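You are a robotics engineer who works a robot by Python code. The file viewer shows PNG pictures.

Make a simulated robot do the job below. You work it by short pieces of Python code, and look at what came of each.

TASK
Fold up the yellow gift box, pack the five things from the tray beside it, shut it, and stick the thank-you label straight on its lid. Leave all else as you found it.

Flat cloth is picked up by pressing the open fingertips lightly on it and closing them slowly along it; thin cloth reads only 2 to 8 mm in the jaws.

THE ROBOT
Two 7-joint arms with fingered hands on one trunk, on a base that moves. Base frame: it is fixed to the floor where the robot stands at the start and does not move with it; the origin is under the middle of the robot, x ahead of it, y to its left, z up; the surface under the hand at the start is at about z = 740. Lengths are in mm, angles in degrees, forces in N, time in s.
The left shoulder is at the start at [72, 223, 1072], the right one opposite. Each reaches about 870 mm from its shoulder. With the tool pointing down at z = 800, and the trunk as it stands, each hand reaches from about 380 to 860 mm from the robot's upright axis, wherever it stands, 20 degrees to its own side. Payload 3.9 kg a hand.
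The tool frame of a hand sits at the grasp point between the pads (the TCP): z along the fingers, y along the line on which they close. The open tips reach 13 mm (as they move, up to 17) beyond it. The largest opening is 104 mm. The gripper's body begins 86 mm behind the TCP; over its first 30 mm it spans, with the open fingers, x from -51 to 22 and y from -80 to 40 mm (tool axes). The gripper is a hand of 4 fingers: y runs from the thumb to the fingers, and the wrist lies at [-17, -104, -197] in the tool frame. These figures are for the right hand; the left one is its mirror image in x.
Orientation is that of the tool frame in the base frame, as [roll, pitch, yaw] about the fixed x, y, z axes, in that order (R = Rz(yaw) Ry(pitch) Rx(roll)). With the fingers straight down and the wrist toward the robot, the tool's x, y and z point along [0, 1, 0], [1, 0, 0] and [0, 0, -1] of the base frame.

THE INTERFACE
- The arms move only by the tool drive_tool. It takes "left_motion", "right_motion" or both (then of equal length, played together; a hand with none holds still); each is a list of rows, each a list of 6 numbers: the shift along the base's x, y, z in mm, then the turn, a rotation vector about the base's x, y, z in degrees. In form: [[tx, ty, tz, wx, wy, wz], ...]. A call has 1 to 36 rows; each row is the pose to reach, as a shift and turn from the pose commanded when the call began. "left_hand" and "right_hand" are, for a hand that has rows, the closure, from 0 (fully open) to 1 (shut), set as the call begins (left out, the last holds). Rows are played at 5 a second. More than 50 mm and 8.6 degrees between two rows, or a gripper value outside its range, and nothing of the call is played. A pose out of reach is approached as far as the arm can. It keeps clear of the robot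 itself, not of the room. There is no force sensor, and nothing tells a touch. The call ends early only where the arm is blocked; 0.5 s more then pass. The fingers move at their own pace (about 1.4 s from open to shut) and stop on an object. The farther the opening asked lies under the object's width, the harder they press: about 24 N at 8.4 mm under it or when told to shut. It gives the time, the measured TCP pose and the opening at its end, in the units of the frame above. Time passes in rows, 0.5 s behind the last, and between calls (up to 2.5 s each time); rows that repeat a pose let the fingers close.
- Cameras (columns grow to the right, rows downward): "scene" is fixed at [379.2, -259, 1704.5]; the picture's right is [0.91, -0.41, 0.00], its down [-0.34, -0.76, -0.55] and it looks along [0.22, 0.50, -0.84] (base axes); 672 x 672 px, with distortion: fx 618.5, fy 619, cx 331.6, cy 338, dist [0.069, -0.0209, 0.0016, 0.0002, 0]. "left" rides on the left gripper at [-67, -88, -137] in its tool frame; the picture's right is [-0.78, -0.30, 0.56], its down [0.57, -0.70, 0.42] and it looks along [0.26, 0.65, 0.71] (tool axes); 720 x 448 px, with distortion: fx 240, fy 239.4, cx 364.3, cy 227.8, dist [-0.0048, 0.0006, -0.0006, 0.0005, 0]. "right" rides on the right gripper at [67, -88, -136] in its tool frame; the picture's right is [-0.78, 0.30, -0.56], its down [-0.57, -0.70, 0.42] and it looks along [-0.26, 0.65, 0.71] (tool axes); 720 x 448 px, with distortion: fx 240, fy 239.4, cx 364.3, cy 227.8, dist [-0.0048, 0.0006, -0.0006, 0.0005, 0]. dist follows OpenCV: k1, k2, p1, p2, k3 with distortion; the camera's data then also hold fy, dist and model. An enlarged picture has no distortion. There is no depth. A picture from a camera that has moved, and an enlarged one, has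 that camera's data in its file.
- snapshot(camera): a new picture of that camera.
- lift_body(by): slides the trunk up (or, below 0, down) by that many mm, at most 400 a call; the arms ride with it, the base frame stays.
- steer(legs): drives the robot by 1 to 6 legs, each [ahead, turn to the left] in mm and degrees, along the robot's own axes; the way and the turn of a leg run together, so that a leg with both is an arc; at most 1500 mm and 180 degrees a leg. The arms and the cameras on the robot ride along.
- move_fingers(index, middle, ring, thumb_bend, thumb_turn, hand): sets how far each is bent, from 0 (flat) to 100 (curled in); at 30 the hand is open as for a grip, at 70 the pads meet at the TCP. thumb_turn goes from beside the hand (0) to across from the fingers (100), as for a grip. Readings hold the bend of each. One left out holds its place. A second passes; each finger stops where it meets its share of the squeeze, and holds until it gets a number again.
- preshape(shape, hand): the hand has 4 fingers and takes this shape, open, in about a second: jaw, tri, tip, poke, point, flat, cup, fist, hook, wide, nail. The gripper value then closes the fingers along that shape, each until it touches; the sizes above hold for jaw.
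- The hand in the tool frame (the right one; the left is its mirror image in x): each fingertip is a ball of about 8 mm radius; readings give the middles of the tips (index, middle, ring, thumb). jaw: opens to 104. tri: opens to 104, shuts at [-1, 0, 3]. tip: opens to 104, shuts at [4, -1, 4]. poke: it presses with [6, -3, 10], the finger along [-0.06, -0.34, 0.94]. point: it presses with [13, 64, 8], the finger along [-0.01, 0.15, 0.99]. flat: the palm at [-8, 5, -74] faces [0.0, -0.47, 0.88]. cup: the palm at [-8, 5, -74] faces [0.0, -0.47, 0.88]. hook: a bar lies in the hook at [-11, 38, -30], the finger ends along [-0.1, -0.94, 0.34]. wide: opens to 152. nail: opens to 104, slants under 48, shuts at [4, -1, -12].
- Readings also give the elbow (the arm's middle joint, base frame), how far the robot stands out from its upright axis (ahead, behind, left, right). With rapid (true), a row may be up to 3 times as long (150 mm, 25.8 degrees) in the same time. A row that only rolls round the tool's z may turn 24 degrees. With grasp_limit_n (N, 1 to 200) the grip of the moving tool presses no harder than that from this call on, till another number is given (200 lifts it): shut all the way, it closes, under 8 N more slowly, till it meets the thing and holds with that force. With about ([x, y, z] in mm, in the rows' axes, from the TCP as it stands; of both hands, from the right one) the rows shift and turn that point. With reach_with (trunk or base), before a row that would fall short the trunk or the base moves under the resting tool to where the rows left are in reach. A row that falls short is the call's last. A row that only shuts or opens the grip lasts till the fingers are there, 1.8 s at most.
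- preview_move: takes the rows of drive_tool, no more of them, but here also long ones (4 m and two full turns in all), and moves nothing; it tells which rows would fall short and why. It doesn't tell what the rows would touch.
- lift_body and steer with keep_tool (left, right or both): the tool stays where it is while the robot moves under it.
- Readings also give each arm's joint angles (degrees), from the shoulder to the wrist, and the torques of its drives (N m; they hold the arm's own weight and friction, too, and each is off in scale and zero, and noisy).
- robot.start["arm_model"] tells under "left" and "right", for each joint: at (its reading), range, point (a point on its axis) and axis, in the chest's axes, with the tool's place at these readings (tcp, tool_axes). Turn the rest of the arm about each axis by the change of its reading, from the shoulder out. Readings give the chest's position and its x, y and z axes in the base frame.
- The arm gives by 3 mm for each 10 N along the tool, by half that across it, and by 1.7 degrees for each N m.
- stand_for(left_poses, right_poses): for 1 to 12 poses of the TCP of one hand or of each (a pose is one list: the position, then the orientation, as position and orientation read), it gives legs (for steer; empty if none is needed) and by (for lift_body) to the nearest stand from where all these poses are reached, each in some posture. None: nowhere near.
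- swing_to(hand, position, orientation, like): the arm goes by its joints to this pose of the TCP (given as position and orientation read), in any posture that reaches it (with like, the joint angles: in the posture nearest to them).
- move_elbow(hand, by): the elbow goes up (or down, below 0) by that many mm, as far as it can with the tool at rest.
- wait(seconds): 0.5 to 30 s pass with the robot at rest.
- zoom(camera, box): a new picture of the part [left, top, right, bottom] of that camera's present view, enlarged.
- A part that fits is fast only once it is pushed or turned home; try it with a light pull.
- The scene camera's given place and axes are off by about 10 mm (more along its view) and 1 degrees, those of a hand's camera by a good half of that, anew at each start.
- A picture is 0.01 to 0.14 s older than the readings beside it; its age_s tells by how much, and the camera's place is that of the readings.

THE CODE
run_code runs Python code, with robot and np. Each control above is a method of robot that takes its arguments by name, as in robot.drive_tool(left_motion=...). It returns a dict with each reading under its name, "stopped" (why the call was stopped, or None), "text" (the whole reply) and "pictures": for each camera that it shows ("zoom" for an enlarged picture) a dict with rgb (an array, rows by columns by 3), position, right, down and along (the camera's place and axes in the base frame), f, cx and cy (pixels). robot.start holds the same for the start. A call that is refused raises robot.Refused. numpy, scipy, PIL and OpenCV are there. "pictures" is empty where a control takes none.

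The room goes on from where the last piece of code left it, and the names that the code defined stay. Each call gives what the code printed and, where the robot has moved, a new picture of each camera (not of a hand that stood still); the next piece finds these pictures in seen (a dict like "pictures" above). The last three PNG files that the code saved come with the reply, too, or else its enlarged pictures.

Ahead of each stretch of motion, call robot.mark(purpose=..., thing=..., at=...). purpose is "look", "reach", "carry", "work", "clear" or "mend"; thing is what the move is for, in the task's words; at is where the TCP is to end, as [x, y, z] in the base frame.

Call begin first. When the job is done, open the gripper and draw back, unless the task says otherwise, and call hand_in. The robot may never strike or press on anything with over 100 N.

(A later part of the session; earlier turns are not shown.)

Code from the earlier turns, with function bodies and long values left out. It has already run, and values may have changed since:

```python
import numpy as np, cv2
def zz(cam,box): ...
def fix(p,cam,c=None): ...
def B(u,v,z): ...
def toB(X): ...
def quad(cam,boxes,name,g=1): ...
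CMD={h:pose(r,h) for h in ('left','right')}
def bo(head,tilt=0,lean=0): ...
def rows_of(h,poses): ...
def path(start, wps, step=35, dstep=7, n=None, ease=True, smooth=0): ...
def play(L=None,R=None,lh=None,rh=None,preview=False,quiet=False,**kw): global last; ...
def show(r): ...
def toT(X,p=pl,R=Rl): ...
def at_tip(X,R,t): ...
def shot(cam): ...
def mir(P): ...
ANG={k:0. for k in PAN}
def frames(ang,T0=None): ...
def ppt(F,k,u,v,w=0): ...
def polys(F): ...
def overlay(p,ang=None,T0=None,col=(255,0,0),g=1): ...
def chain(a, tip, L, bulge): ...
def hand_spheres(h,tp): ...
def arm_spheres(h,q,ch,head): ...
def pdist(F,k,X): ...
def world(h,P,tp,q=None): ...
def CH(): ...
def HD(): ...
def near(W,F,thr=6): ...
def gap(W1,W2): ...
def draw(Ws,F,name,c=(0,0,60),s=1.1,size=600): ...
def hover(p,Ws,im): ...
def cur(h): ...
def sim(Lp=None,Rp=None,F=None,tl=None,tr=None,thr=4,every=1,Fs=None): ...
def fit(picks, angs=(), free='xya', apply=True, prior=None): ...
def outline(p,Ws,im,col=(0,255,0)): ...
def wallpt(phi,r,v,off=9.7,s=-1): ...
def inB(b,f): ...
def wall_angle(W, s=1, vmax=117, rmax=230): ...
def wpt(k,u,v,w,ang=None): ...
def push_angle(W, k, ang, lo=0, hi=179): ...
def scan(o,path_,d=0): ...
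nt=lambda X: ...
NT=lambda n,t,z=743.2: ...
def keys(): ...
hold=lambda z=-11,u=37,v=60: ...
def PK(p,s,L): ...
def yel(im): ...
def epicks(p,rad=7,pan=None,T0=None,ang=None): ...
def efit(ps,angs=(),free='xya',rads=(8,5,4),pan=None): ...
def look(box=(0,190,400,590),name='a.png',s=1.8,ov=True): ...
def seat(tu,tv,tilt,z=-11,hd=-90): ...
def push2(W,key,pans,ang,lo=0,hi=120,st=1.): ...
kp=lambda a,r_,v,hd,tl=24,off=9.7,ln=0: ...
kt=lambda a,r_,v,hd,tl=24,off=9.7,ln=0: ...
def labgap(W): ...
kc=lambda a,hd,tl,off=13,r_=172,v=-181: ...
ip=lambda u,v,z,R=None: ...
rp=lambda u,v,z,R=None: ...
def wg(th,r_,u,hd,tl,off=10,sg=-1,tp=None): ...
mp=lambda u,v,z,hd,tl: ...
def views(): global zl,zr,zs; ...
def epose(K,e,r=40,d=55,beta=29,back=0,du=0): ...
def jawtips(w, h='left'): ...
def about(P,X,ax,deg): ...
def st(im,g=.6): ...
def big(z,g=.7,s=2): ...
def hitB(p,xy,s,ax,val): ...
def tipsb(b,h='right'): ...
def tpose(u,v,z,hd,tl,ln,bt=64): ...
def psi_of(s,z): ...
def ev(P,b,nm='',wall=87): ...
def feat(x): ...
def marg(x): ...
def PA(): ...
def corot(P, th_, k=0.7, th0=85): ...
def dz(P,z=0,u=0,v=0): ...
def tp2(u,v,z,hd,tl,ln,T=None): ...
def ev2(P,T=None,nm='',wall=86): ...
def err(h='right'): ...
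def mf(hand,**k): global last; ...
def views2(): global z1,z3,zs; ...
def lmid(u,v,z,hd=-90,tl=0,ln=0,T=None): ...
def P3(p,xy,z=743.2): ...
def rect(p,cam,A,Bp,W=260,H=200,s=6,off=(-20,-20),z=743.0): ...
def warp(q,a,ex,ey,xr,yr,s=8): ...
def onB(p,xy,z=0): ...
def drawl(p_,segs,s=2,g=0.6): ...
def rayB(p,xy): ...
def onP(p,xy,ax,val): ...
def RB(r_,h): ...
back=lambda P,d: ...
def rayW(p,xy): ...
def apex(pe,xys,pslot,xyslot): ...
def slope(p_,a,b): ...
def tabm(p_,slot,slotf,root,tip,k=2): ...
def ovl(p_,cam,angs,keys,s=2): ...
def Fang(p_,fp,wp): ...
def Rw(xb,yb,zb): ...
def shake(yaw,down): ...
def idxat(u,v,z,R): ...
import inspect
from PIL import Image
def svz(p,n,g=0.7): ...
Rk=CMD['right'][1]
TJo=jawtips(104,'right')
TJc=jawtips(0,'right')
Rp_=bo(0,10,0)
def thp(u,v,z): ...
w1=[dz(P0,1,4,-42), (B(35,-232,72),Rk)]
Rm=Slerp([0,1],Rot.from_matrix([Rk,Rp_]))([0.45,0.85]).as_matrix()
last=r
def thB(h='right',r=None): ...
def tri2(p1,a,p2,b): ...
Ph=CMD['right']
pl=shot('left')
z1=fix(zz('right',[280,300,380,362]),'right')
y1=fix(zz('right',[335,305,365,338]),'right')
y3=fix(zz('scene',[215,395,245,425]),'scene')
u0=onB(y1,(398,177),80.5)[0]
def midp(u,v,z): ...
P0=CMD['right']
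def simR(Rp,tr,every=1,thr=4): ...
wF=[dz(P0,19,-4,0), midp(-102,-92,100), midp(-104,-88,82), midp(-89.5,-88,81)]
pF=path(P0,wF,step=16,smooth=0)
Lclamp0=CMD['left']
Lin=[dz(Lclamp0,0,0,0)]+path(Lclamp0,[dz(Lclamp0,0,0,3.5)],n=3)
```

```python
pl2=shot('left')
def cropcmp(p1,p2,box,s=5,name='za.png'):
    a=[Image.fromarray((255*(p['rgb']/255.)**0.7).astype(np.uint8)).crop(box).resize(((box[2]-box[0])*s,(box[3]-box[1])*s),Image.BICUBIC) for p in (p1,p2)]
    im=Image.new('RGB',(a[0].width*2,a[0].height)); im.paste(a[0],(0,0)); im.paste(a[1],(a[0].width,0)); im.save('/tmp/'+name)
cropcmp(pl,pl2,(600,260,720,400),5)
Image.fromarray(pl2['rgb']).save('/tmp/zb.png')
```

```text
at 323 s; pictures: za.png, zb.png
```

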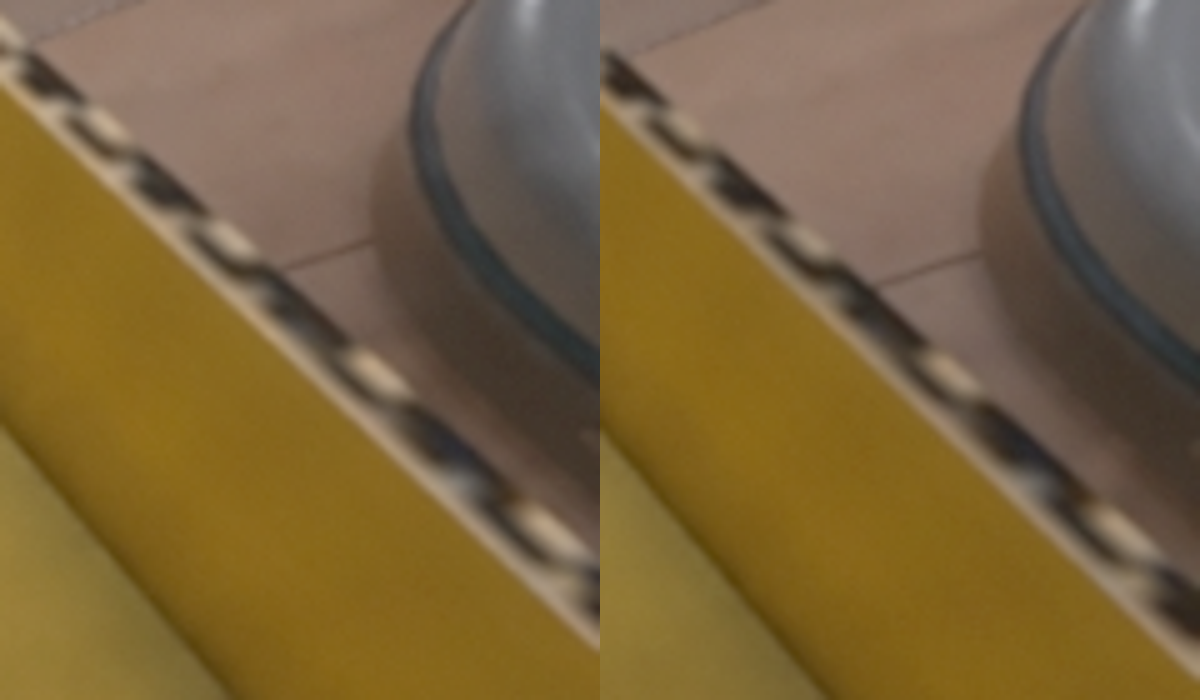

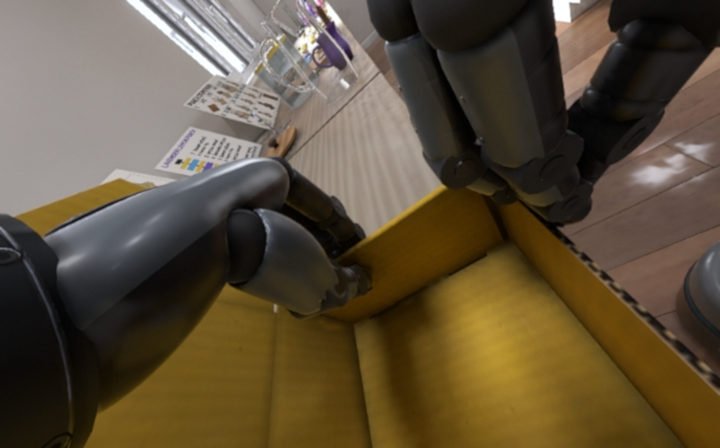

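```python
P1=CMD['right']
pa=path(P1,[dz(P1,0,5.5)],n=3)+path(dz(P1,0,5.5),[dz(P1,10,-4),dz(P1,34,0,-14)],n=3)
Kstart=(B(50,-126,50),Rk)
wK=[(B(-72,-150,125),Rm[1]),(B(-40,-215,105),Rm[0]),w1[1],dz(Kstart,1,4,-42),dz(Kstart,0,0,0)]
pb=path(pa[-1],wK,step=38,smooth=1)
pc=path(Kstart,[dz(Kstart,0,-22,0)],n=5)
print(len(pa),len(pb))
simR(pa,TJc); simR(pb+pc,TJo)
print(toB(pc[-1][0]+Rk@TJo[0]),toB(pc[-1][0]+Rk@TJo[1]))
```

```text
6 15
0 gap (38.4, 'cam', 'idxP')  R {'F/idxT': -6.2, 'F/midT': -6.2, 'F/ringT': -3.5, 'pR/ringM': 3.0, 'pR/ringT': 1.2, 'iR/ringM': 2.9, 'iR/ringT': 0.7}
1 gap (37.9, 'cam', 'idxP')  R {'F/idxT': -8.0, 'F/midT': -8.0, 'F/ringT': -4.3, 'pR/ringM': 3.0, 'pR/ringT': 0.6, 'iR/ringM': 2.9, 'iR/ringT': 0.0}
2 gap (37.4, 'cam', 'idxP')  R {'F/idxT': -7.5, 'F/midT': -7.5, 'F/ringT': -4.5, 'pR/ringM': 3.0, 'pR/ringT': -0.0, 'iR/ringM': 2.9, 'iR/ringT': -1.0}
3 gap (36.4, 'cam', 'idxP')  R {}
4 gap (39.1, 'cam', 'idxP')  R {}
5 gap (44.5, 'cam', 'idxP')  R {}
q {'left': array([ 43.65,  15.11, -45.19,  87.  ,  61.89, -64.91, -30.89]), 'right': array([ -1.87,  28.34, -43.5 , 139.43, -16.06, -85.9 ,  47.81])}
0 gap (15.5, 'palm', 'midM')  R {}
1 gap (6.9, 'idxP', 'midM')  R {}
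2 gap (1.0, 'idxP', 'idxT')  R {}
3 gap (8.7, 'idxP', 'idxT')  R {}
4 gap (21.2, 'idxP', 'idxT')  R {}
5 gap (28.7, 'midP', 'idxT')  R {}
6 gap (33.4, 'midP', 'idxT')  R {}
7 gap (36.8, 'midP', 'idxT')  R {}
8 gap (41.6, 'ringP', 'idxT')  R {}
9 gap (47.9, 'ringM', 'idxT')  R {}
10 gap (52.2, 'ringM', 'idxT')  R {}
11 gap (48.3, 'ringM', 'idxT')  R {}
12 gap (40.6, 'idxM', 'thT')  R {}
13 gap (19.7, 'idxT', 'thT')  R {}
14 gap (11.4, 'idxT', 'thT')  R {}
15 gap (13.2, 'idxT', 'thT')  R {}
16 gap (16.6, 'idxM', 'thM')  R {'K/idxM': -0.8, 'K/idxT': -0.8, 'eRB/idxM': 0.1, 'eRB/idxT': 0.1}
17 gap (18.0, 'ringM', 'idxP')  R {'K/idxM': -6.8, 'K/idxT': -6.8, 'K/midT': 2.1, 'eRB/idxM': -6.1, 'eRB/idxT': -6.1, 'eRB/midT': 3.9, 'sR/idxM': -2.0, 'sR/idxT': -1.3}
18 gap (12.9, 'ringM', 'idxP')  R {'K/idxM': -6.9, 'K/idxT': -8.7, 'K/midT': -3.1, 'eRB/idxM': -8.5, 'eRB/idxT': -8.5, 'eRB/midT': -0.7, 'sR/idxM': -6.6, 'sR/idxT': -6.1, 'sR/midT': 2.5, 'iR/idxM': -0.2, 'iR/idxT': -0.8}
19 gap (10.4, 'ringM', 'idxP')  R {'K/idxM': -4.5, 'K/idxT': -6.8, 'K/midT': -5.7, 'K/ringT': 3.5, 'eRB/idxM': -8.6, 'eRB/idxT': -8.6, 'eRB/midT': -3.0, 'eRB/ringT': 3.9, 'sR/idxM': -7.8, 'sR/idxT': -7.8, 'sR/midT': 0.0, 'sR/ringT': 2.3, 'iR/idxM': -2.1, 'iR/idxT': -3.4, 'iR/midT': 3.3}
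q {'left': array([ 43.65,  15.11, -45.19,  87.  ,  61.89, -64.91, -30.89]), 'right': array([ 10.12,  19.17,   1.37,  90.72,  82.96, -68.78,   4.98])}
[  83.72 -105.09   59.61] [  86.68 -113.45   38.34]
at 323 s; pictures: none, as the robot has not moved
```

```python
play(R=pa+pb[:3],quiet=True)
pc=path(Kstart,[dz(Kstart,0,-18,-2)],n=5)
robot.mark(purpose='mend',thing='back wall of the gift box: pull it upright so its ear clears the spine',at=[float(x) for x in pc[-1][0]])
play(R=pb[3:]+pc,rh=0.0)
svz(zz('left',[430,130,530,200]),'za.png',0.55); svz(zz('scene',[205,385,255,435]),'zb.png',0.6); svz(zz('left',[370,270,440,314]),'zc.png')
```

```text
t=329.5 stopped=None base=[-190.5, 167.4, 15.5] chest=[-194.2, 167.8, 1142.8]
 left B[  17.38 -110.27   64.1 ] w=7.0 bend=[66.0, 65.0, 64.0, 72.0, 100.0] q=[43, 15, -45, 88, 62, -64, -31] elbow=[27.4, 489.1, 951.6]
 right B[  34.95 -130.04   49.7 ] w=104.1 bend=[27.0, 30.0, 30.0, 30.0, 98.0] q=[11, 23, -2, 89, 87, -66, 5] elbow=[47.7, -108.0, 888.1]
   left err [-0.7  -1.76  7.1 ] [-0.47 -0.43 -0.26] tips [[11.1, -123.6, 60.6], [28.6, -124.4, 62.1], [48.7, -125.9, 67.0], [17.1, -104.5, 62.2]]
   right err [ 2.95 -2.04 -0.3 ] [ 0.06 -0.25  0.14] tips [[95.0, -108.8, 60.7], [93.6, -117.2, 37.9], [96.4, -130.6, 17.7], [-24.4, -142.8, 48.7]]
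at 329 s; pictures: scene, right, za.png, zb.png, zc.png
```

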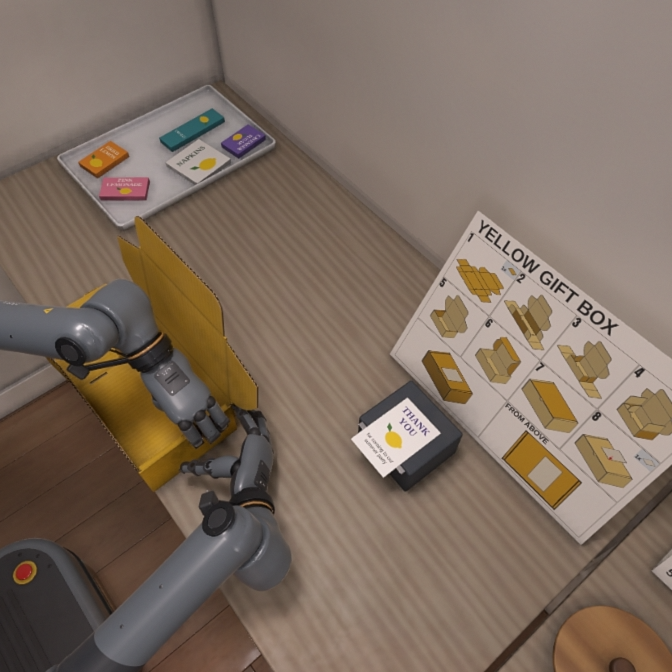

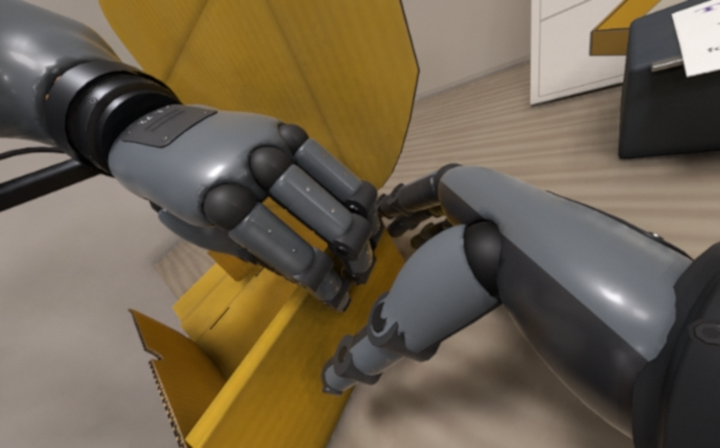

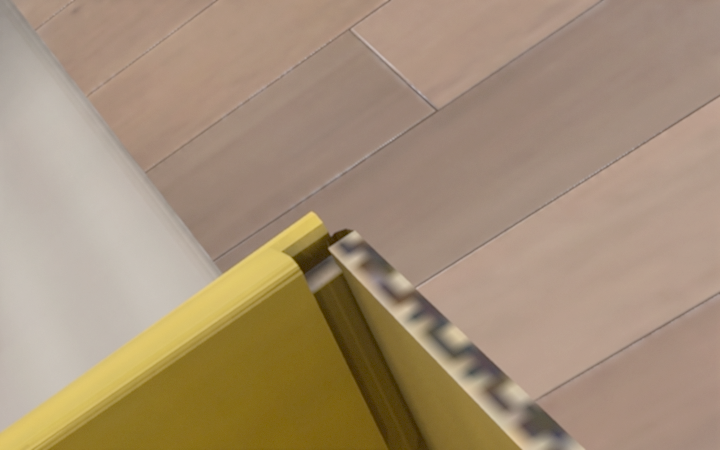

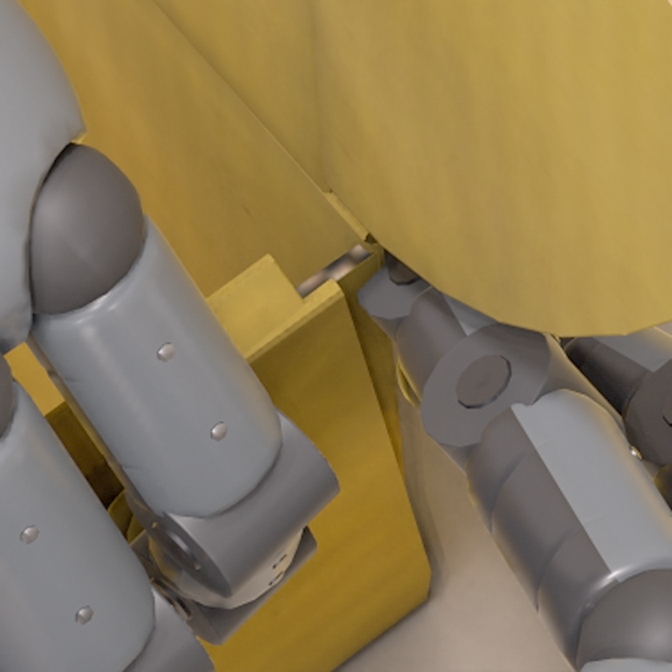

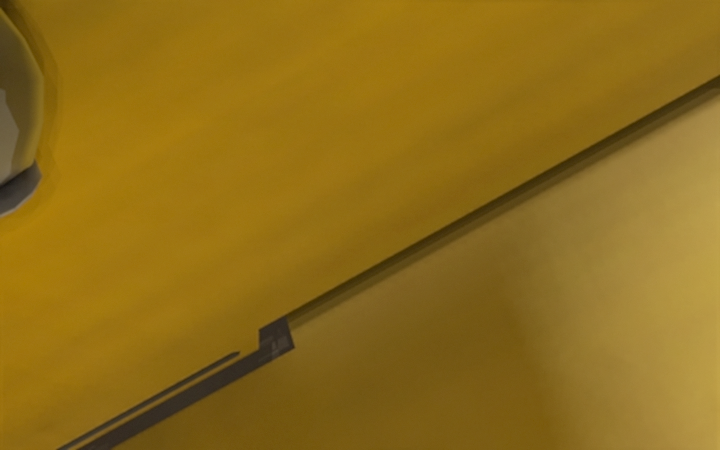

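```python
play(L=path(CMD['left'],[dz(CMD['left'],0,0,-1.2)],n=3),R=path(CMD['right'],[dz(CMD['right'],0,-4,0)],n=3))
svz(zz('left',[430,130,530,200]),'za.png',0.55); svz(zz('scene',[205,385,255,435]),'zb.png',0.6); svz(zz('left',[370,270,440,314]),'zc.png')
```

```text
t=330.6 stopped=None base=[-190.6, 167.3, 15.5] chest=[-194.8, 169.5, 1142.7]
 left B[  16.9  -110.13   64.1 ] w=7.0 bend=[66.0, 65.0, 64.0, 72.0, 100.0] q=[43, 15, -45, 88, 62, -65, -31] elbow=[24.4, 489.4, 952.3]
 right B[  30.51 -128.5    49.2 ] w=101.4 bend=[31.0, 30.0, 30.0, 30.0, 98.0] q=[10, 23, -2, 90, 87, -66, 5] elbow=[42.8, -111.8, 887.5]
   left err [-1.18 -0.41  7.1 ] [-0.38 -0.32 -0.25] tips [[10.6, -123.5, 60.6], [28.4, -125.3, 63.3], [48.2, -125.8, 66.9], [16.6, -104.4, 62.3]]
   right err [ 2.51 -0.5  -0.8 ] [ 0.06 -0.25  0.14] tips [[87.0, -108.2, 60.0], [89.2, -115.7, 37.4], [92.0, -129.1, 17.2], [-28.8, -141.3, 48.2]]
at 331 s; pictures: scene, right, za.png, zb.png, zc.png
```

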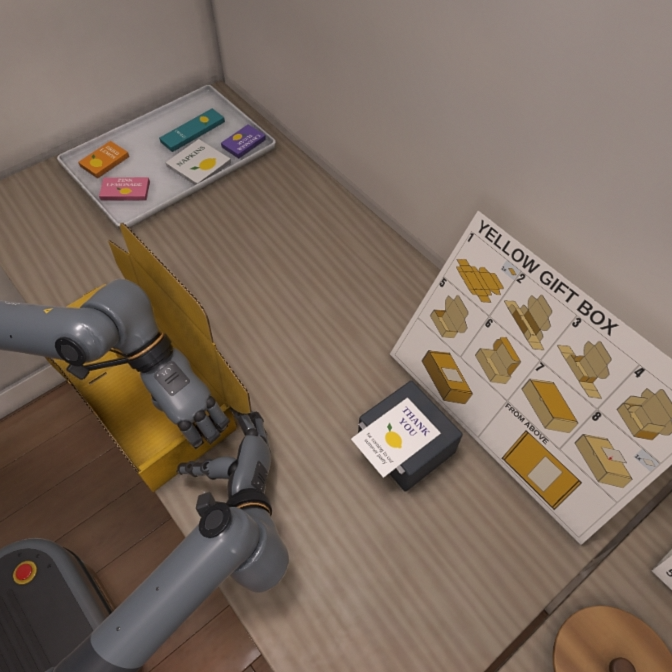

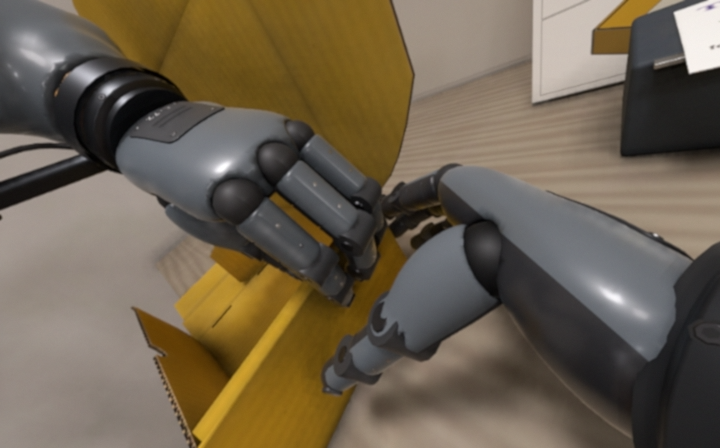

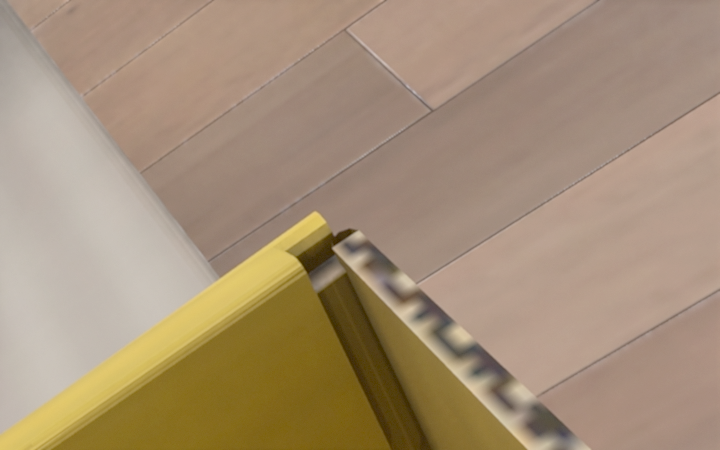

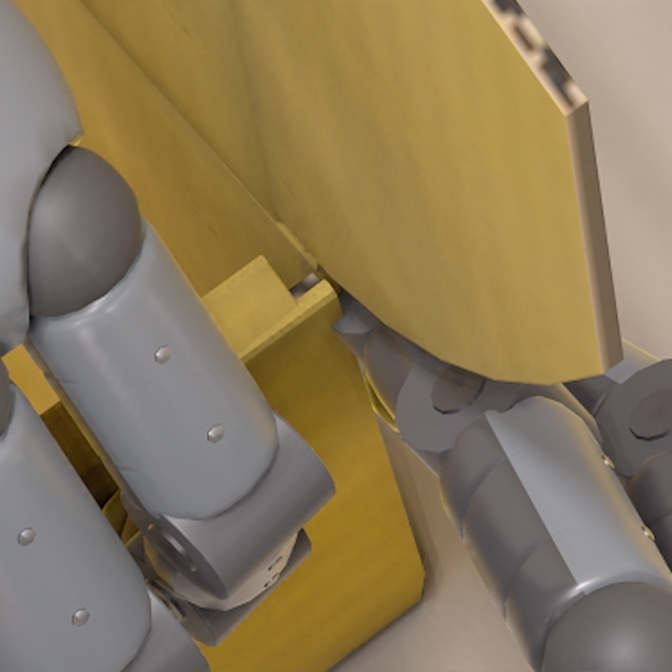

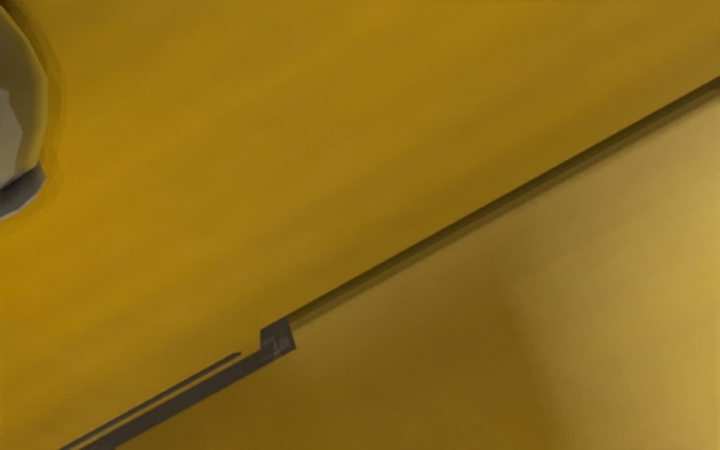

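```python
P2=CMD['right']
Hov=dz(Ph,0,3,-0.7)
robot.mark(purpose='reach',thing='spine of the right double wall of the gift box',at=[float(x) for x in Hov[0]])
wR=[dz(Kstart,0,-6,-6),dz(Kstart,1,4,-42),w1[1],(B(-40,-215,105),Rm[0]),(B(-58,-150,120),Rm[1]),Hov]
pr_=path(P2,wR,step=35,smooth=1)
print(len(pr_),[np.round(toB(p[0])).tolist() for p in pr_])
Lin=path(CMD['left'],[dz(CMD['left'],0,0,1.5)],n=2)
k=5
play(L=Lin,R=[P2,P2]+pr_[:k],quiet=True)
play(R=pr_[k:],rh=1.0)
svz(zz('left',[430,130,530,200]),'za.png',0.55); svz(zz('scene',[205,385,255,435]),'zb.png',0.6); svz(zz('right',[320,270,400,345]),'zc.png',0.5)
```

```text
15 [[39.0, -133.0, 50.0], [47.0, -156.0, 52.0], [46.0, -187.0, 56.0], [35.0, -212.0, 63.0], [21.0, -222.0, 71.0], [4.0, -221.0, 80.0], [-12.0, -219.0, 90.0], [-28.0, -216.0, 98.0], [-39.0, -208.0, 105.0], [-46.0, -194.0, 110.0], [-50.0, -178.0, 114.0], [-54.0, -161.0, 117.0], [-56.0, -142.0, 115.0], [-54.0, -124.0, 109.0], [-53.0, -115.0, 106.0]]
t=335.0 stopped=None base=[-190.6, 167.3, 15.5] chest=[-195.5, 169.7, 1141.2]
 left B[  17.33 -105.56   65.3 ] w=7.0 bend=[66.0, 65.0, 64.0, 72.0, 100.0] q=[43, 16, -45, 88, 63, -65, -32] elbow=[25.6, 492.1, 953.2]
 right B[ -51.69 -114.02  106.8 ] w=27.5 bend=[63.0, 62.0, 61.0, 57.0, 100.0] q=[2, 32, -38, 133, -9, -80, 49] elbow=[5.7, -147.9, 887.2]
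   left err [-0.75  2.65  8.3 ] [-0.81  0.15  0.13] tips [[11.1, -118.9, 62.0], [29.0, -120.7, 64.5], [49.3, -118.7, 68.3], [17.8, -99.7, 62.6]]
   right err [0.96 1.18 1.28] [ 0.1  -0.6  -0.57] tips [[-34.3, -106.2, 105.8], [-32.9, -125.4, 105.4], [-32.8, -145.7, 110.4], [-77.9, -114.6, 98.6]]
at 336 s; pictures: scene, right, left, za.png, zb.png, zc.png
```

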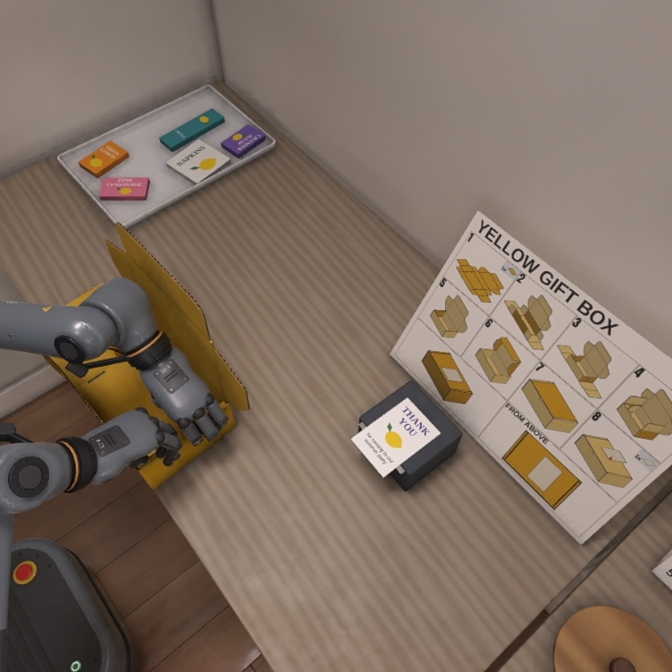

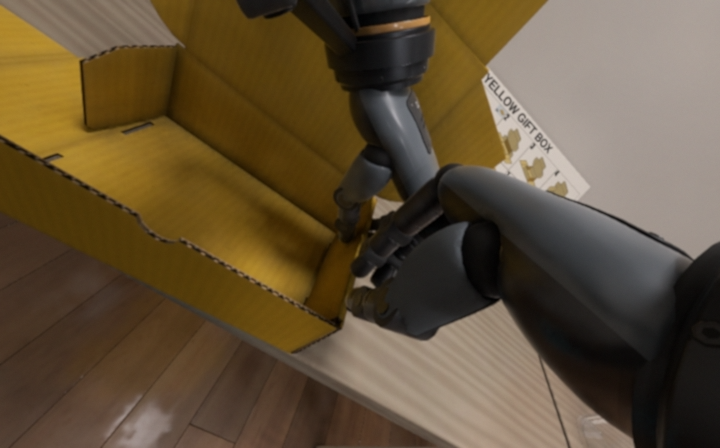

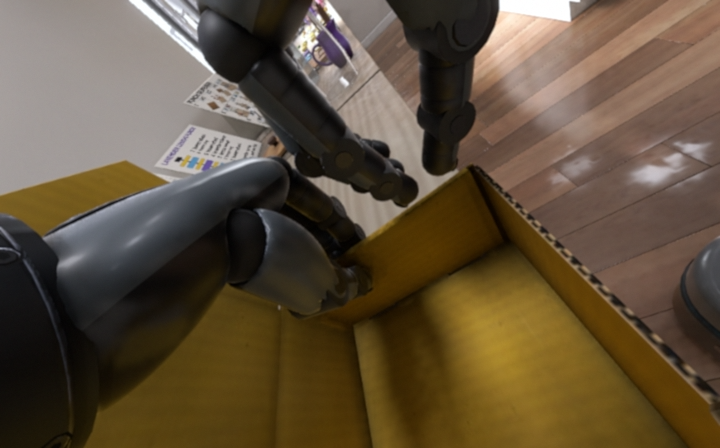

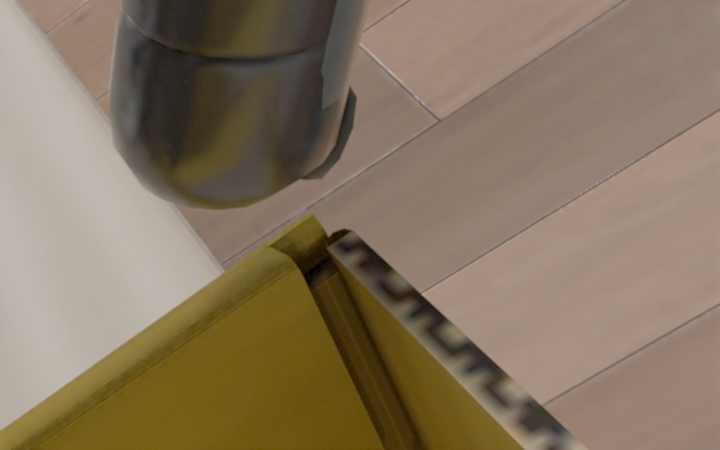

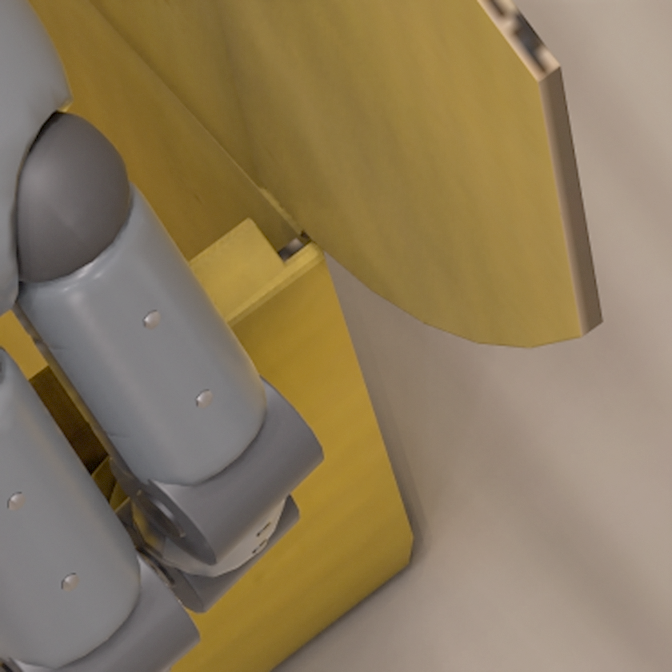

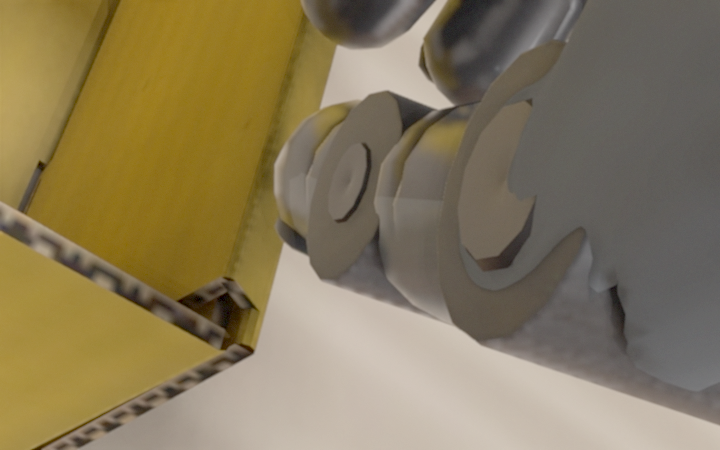

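```python
Lc0=CMD['left']
robot.mark(purpose='work',thing='right double wall of the gift box: hold it against the ears',at=[float(x) for x in dz(Lc0,-3,0,4)[0]])
play(L=[dz(Lc0,-2,0,0.5),dz(Lc0,-3,0,2),dz(Lc0,-3,0,3.8)],R=path(CMD['right'],[dz(CMD['right'],-3,0,3.5)],n=3))
zl=fix(zz('left',[420,130,500,190]),'left'); zr=fix(zz('right',[320,270,400,345]),'right')
svz(zl,'za.png',0.55); svz(zr,'zb.png',0.5)
```

```text
t=337.3 stopped=None base=[-190.6, 167.4, 15.5] chest=[-195.3, 169.2, 1141.2]
 left B[  17.11 -105.6    65.2 ] w=6.9 bend=[66.0, 65.0, 64.0, 72.0, 100.0] q=[43, 16, -45, 88, 62, -64, -31] elbow=[25.6, 492.1, 953.2]
 right B[ -51.24 -111.44  102.1 ] w=0.0 bend=[71.0, 71.0, 71.0, 73.0, 100.0] q=[2, 32, -38, 133, -8, -80, 48] elbow=[4.3, -147.6, 886.3]
   left err [-0.97 -1.18 11.2 ] [-0.57 -0.44  0.04] tips [[10.9, -119.0, 61.8], [29.0, -119.6, 63.9], [49.0, -118.8, 68.5], [17.7, -99.7, 62.5]]
   right err [ 1.42  0.26 -0.42] [0.1  0.   0.04] tips [[-45.9, -105.0, 98.5], [-47.5, -122.3, 99.6], [-47.5, -141.3, 102.7], [-53.9, -112.5, 100.4]]
at 337 s; pictures: scene, right, za.png, zb.png
```

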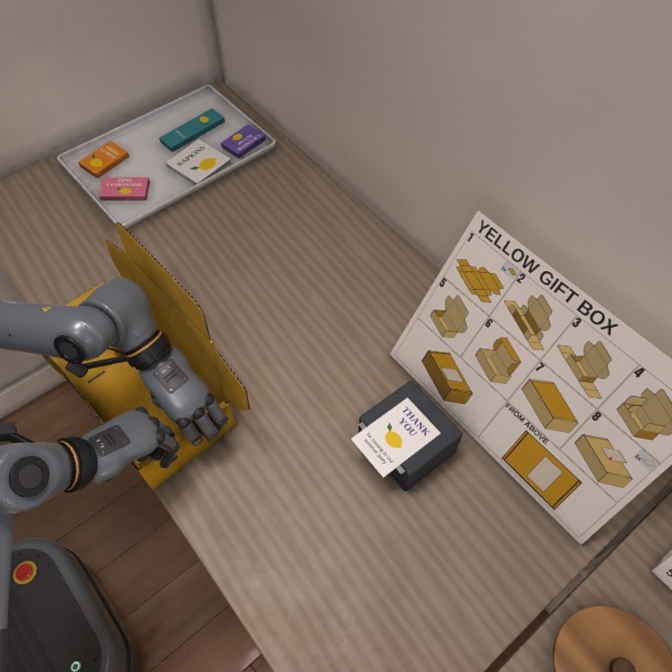

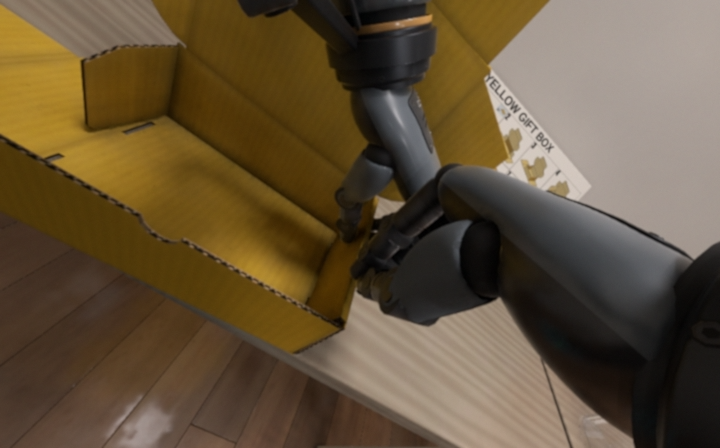

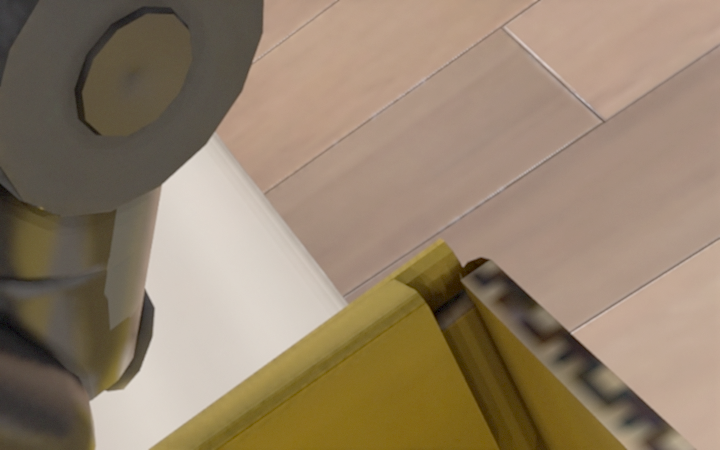

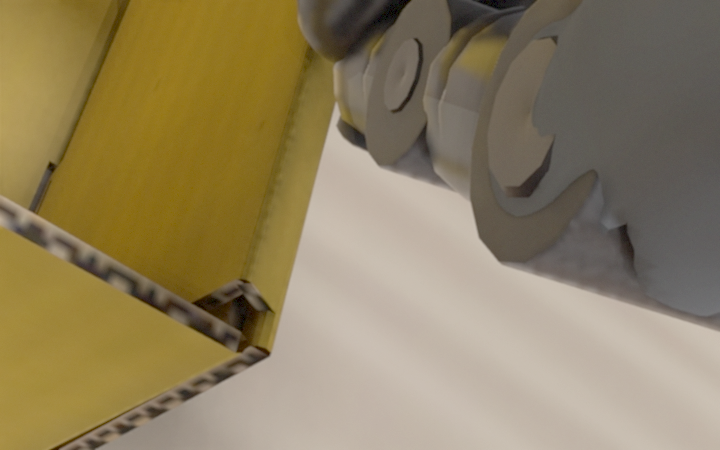

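```python
print('apex',tri2(zl,(397,282),zr,(243,280)))
print('walltop',tri2(zl,(442,240),zr,(270,350)))
print('thumb',tri2(zl,(40,295),zr,(402,90)))
print(thB('right'))
svz(zz('left',[380,140,480,220]),'za.png',0.5)
```

```text
apex (array([ -73.89, -107.94,   85.95]), np.float64(0.11142267488742959), array([140.91, 169.78]))
walltop (array([ -78.14, -114.41,   82.03]), np.float64(2.1183549020697576), array([148.74, 173.44]))
thumb (array([ -53.74, -111.86,  102.27]), np.float64(1.927788653366731), array([132.75, 169.93]))
[[ -45.93 -105.03   98.48]
 [ -47.54 -122.34   99.58]
 [ -47.48 -141.34  102.71]
 [ -53.88 -112.54  100.41]]
at 337 s; pictures: za.png
```

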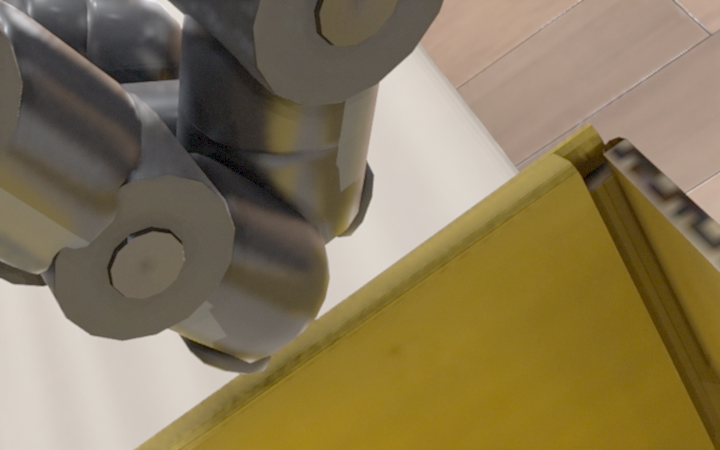

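```python
Ph2=CMD['right']
robot.mark(purpose='work',thing='right double wall of the gift box: press its tabs into the slots',at=[float(x) for x in dz(Ph2,-22,0,1.7)[0]])
pp=[dz(Ph2,-3,0,1.5),dz(Ph2,-8,0,1.7),dz(Ph2,-15,0,2),dz(Ph2,-22,0,2)]
play(R=pp)
svz(zz('left',[420,130,500,190]),'za.png',0.55); svz(zz('right',[320,255,400,330]),'zb.png',0.5)
svz(zz('left',[370,270,440,314]),'zc.png')
```

```text
t=338.5 stopped=None base=[-190.6, 167.3, 15.5] chest=[-196.4, 168.5, 1143.3]
 left B[  16.34 -106.41   63.7 ] w=6.9 bend=[67.0, 66.0, 64.0, 71.0, 100.0] q=[43, 16, -45, 88, 62, -64, -32] elbow=[25.6, 492.1, 953.2]
 right B[ -54.88 -109.31   93.1 ] w=0.0 bend=[70.0, 71.0, 71.0, 74.0, 100.0] q=[1, 32, -39, 132, -10, -78, 49] elbow=[-2.5, -150.8, 889.3]
   left err [-1.73 -2.    9.7 ] [-0.55 -0.74  0.14] tips [[10.2, -119.8, 60.2], [28.2, -120.4, 62.5], [48.2, -119.5, 67.1], [17.3, -99.9, 61.0]]
   right err [-2.22  0.39 12.58] [ 0.3  -0.7   0.23] tips [[-49.5, -102.9, 89.6], [-51.1, -120.2, 90.6], [-51.0, -139.2, 93.6], [-55.2, -110.1, 92.4]]
at 339 s; pictures: scene, right, za.png, zb.png, zc.png
```

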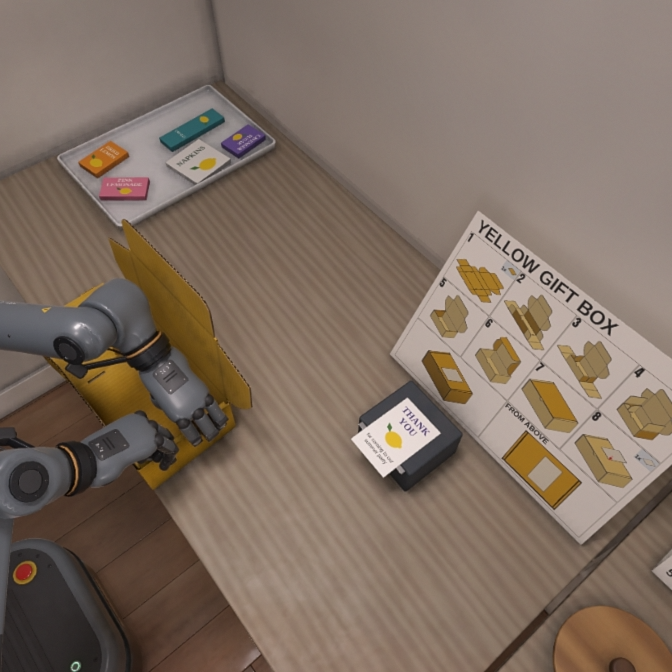

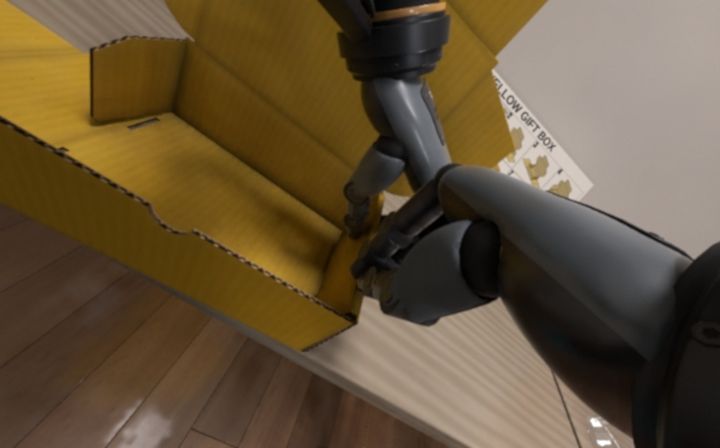

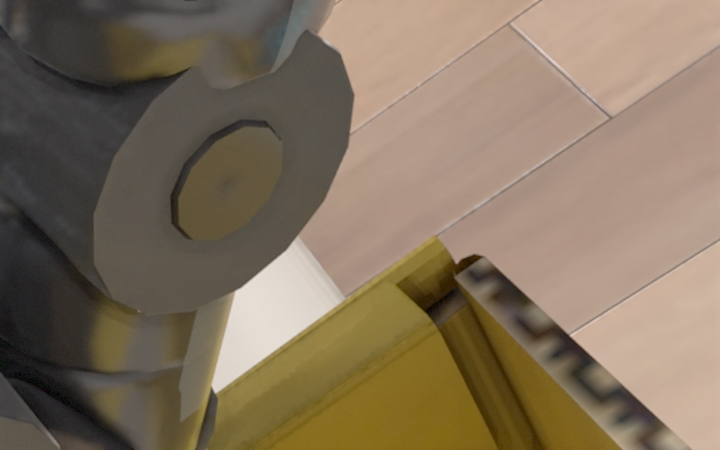

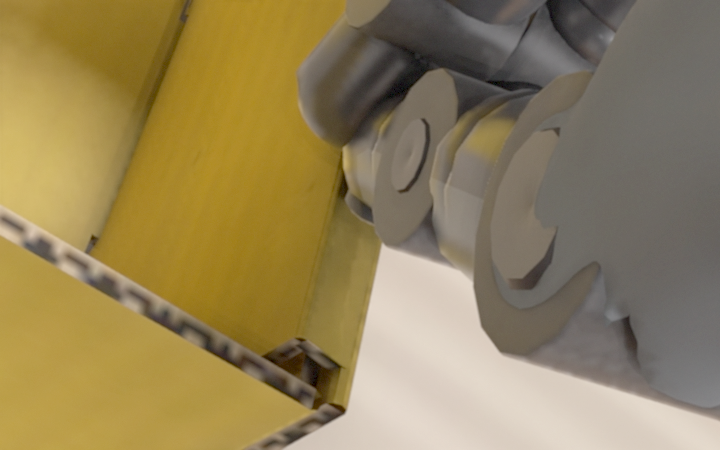

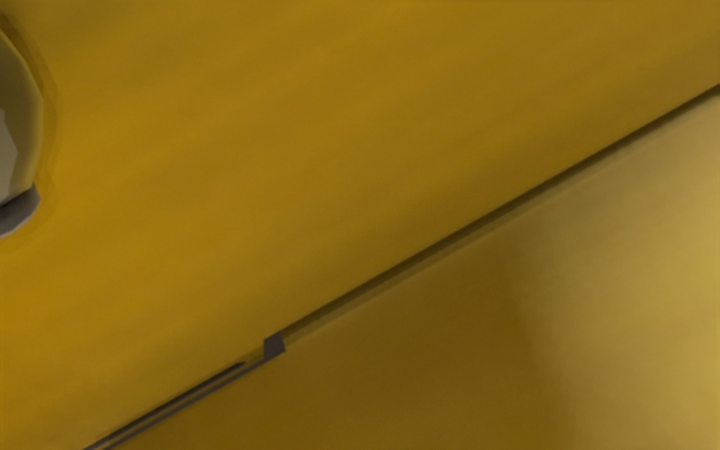

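```python
t1=zz('left',[370,270,440,314])
svz(zz('left',[385,295,415,315]),'za.png',0.55)
svz(zz('left',[440,250,500,288]),'zb.png',0.55)
svz(zz('right',[300,250,360,310]),'zc.png',0.5)
try: tabm(t1,(286,351),(283,334),(265,341),(263,359))
except Exception as e: print(e)
ys=fix(zz('right',[335,300,365,333]),'right')
```

```text
slot [  36.8 -129.2    0. ] H 0.26 flap mid from crease 6.91
at 339 s; pictures: za.png, zb.png, zc.png
```

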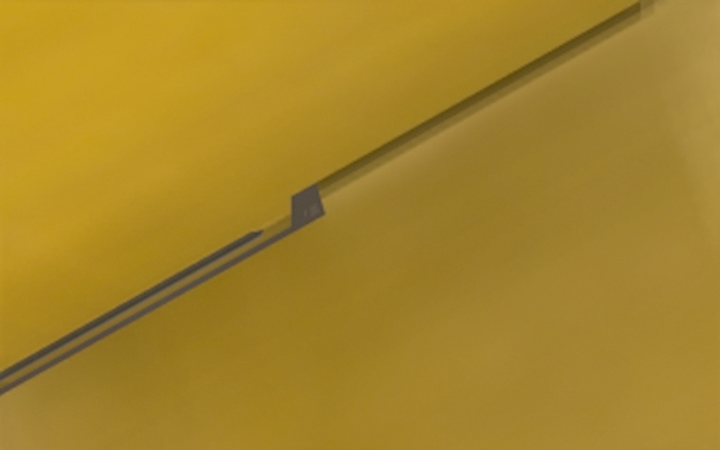

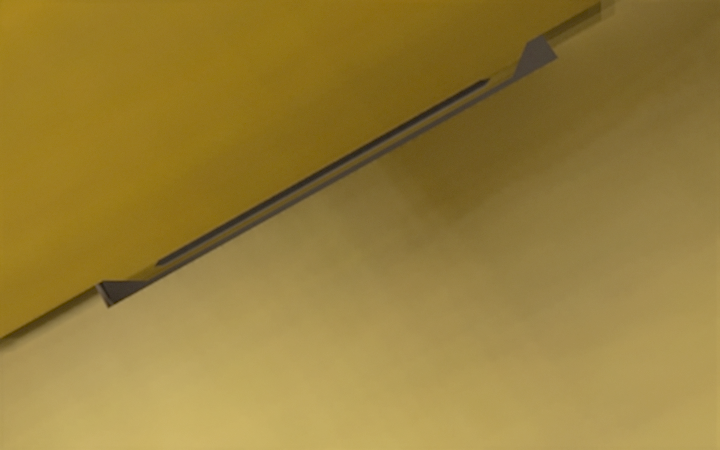

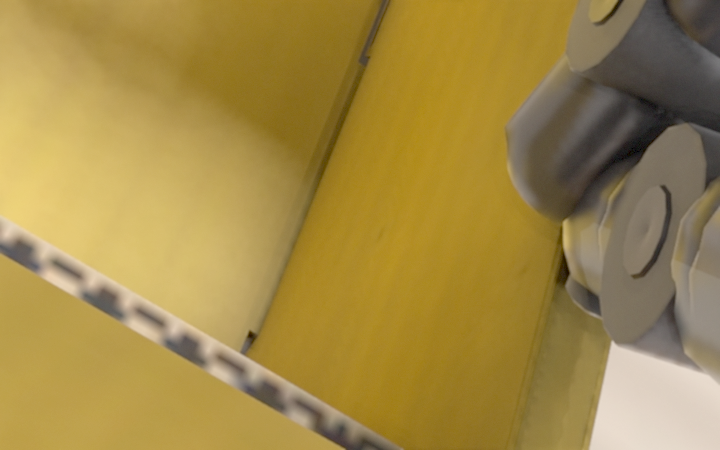

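```python
ys=fix(zz('right',[335,300,365,333]),'right'); svz(ys,'za.png',0.5)
yl=fix(zz('left',[445,155,485,183]),'left'); svz(yl,'zb.png',0.5)
svz(zz('scene',[212,392,242,422]),'zc.png',0.6)
```

```text
at 339 s; pictures: za.png, zb.png, zc.png
```

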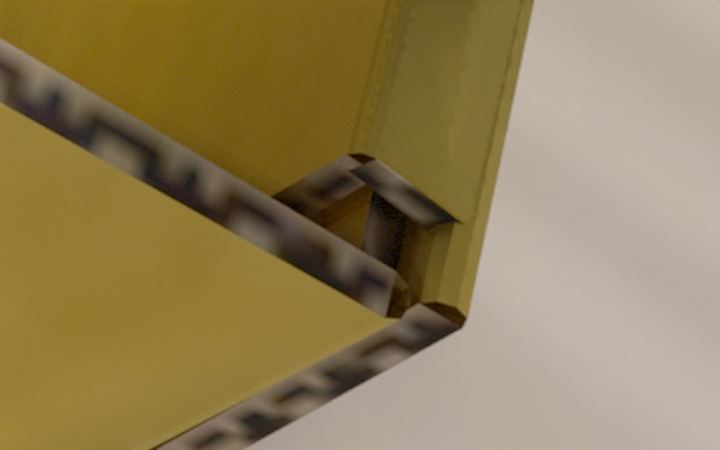

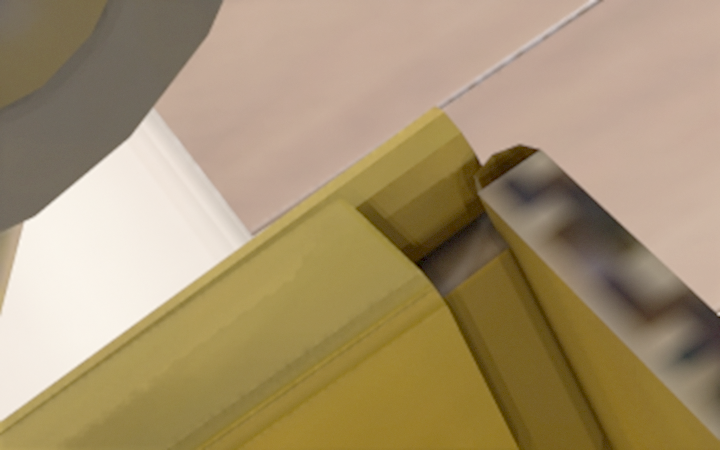

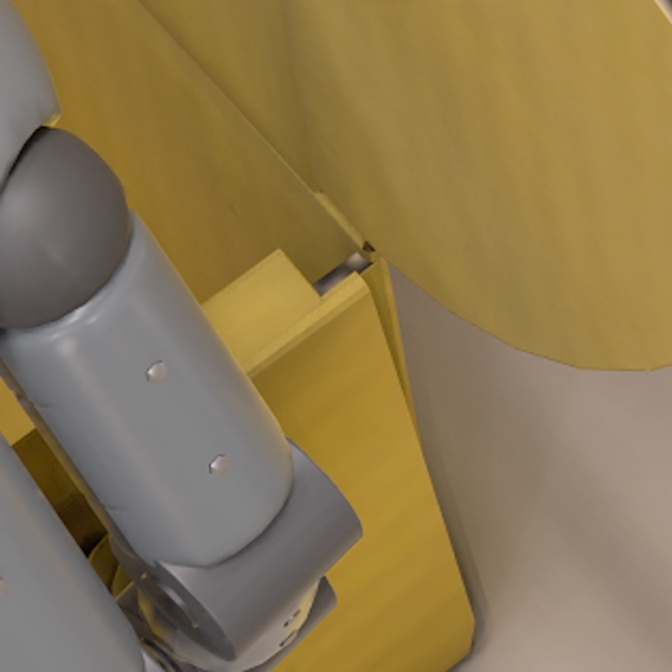

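```python
def slp(p,a,b,z=81.5):
    A=onB(p,b,z); X=onP(p,a,0,A[0]); d=X-A
    return A,d,np.degrees(np.arctan2(d[2],d[1])),np.hypot(d[1],d[2])
print('before',slp(y1,(355,110),(417,178)), slp(y1,(327,117),(383,180),79.7))
print('now',slp(ys,(372,160),(460,221)), slp(ys,(350,170),(430,225),79.7))
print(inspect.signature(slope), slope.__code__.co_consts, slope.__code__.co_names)
y3b=fix(zz('scene',[212,392,242,422]),'scene')
print(onB(y3b,(358,277),80.5),onB(y3b,(370,248),80.0))
```

```text
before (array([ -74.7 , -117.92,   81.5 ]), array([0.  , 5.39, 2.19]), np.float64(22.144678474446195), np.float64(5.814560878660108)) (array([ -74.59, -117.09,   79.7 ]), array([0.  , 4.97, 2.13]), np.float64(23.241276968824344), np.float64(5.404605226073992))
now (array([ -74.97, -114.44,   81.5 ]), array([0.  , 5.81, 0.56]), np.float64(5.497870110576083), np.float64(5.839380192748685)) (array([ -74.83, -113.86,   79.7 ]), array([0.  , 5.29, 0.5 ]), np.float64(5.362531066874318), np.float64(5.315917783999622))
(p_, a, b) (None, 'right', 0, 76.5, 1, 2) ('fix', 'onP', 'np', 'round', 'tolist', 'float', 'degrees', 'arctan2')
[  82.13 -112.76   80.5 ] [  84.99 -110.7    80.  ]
at 339 s; pictures: 842_zoom.png
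```

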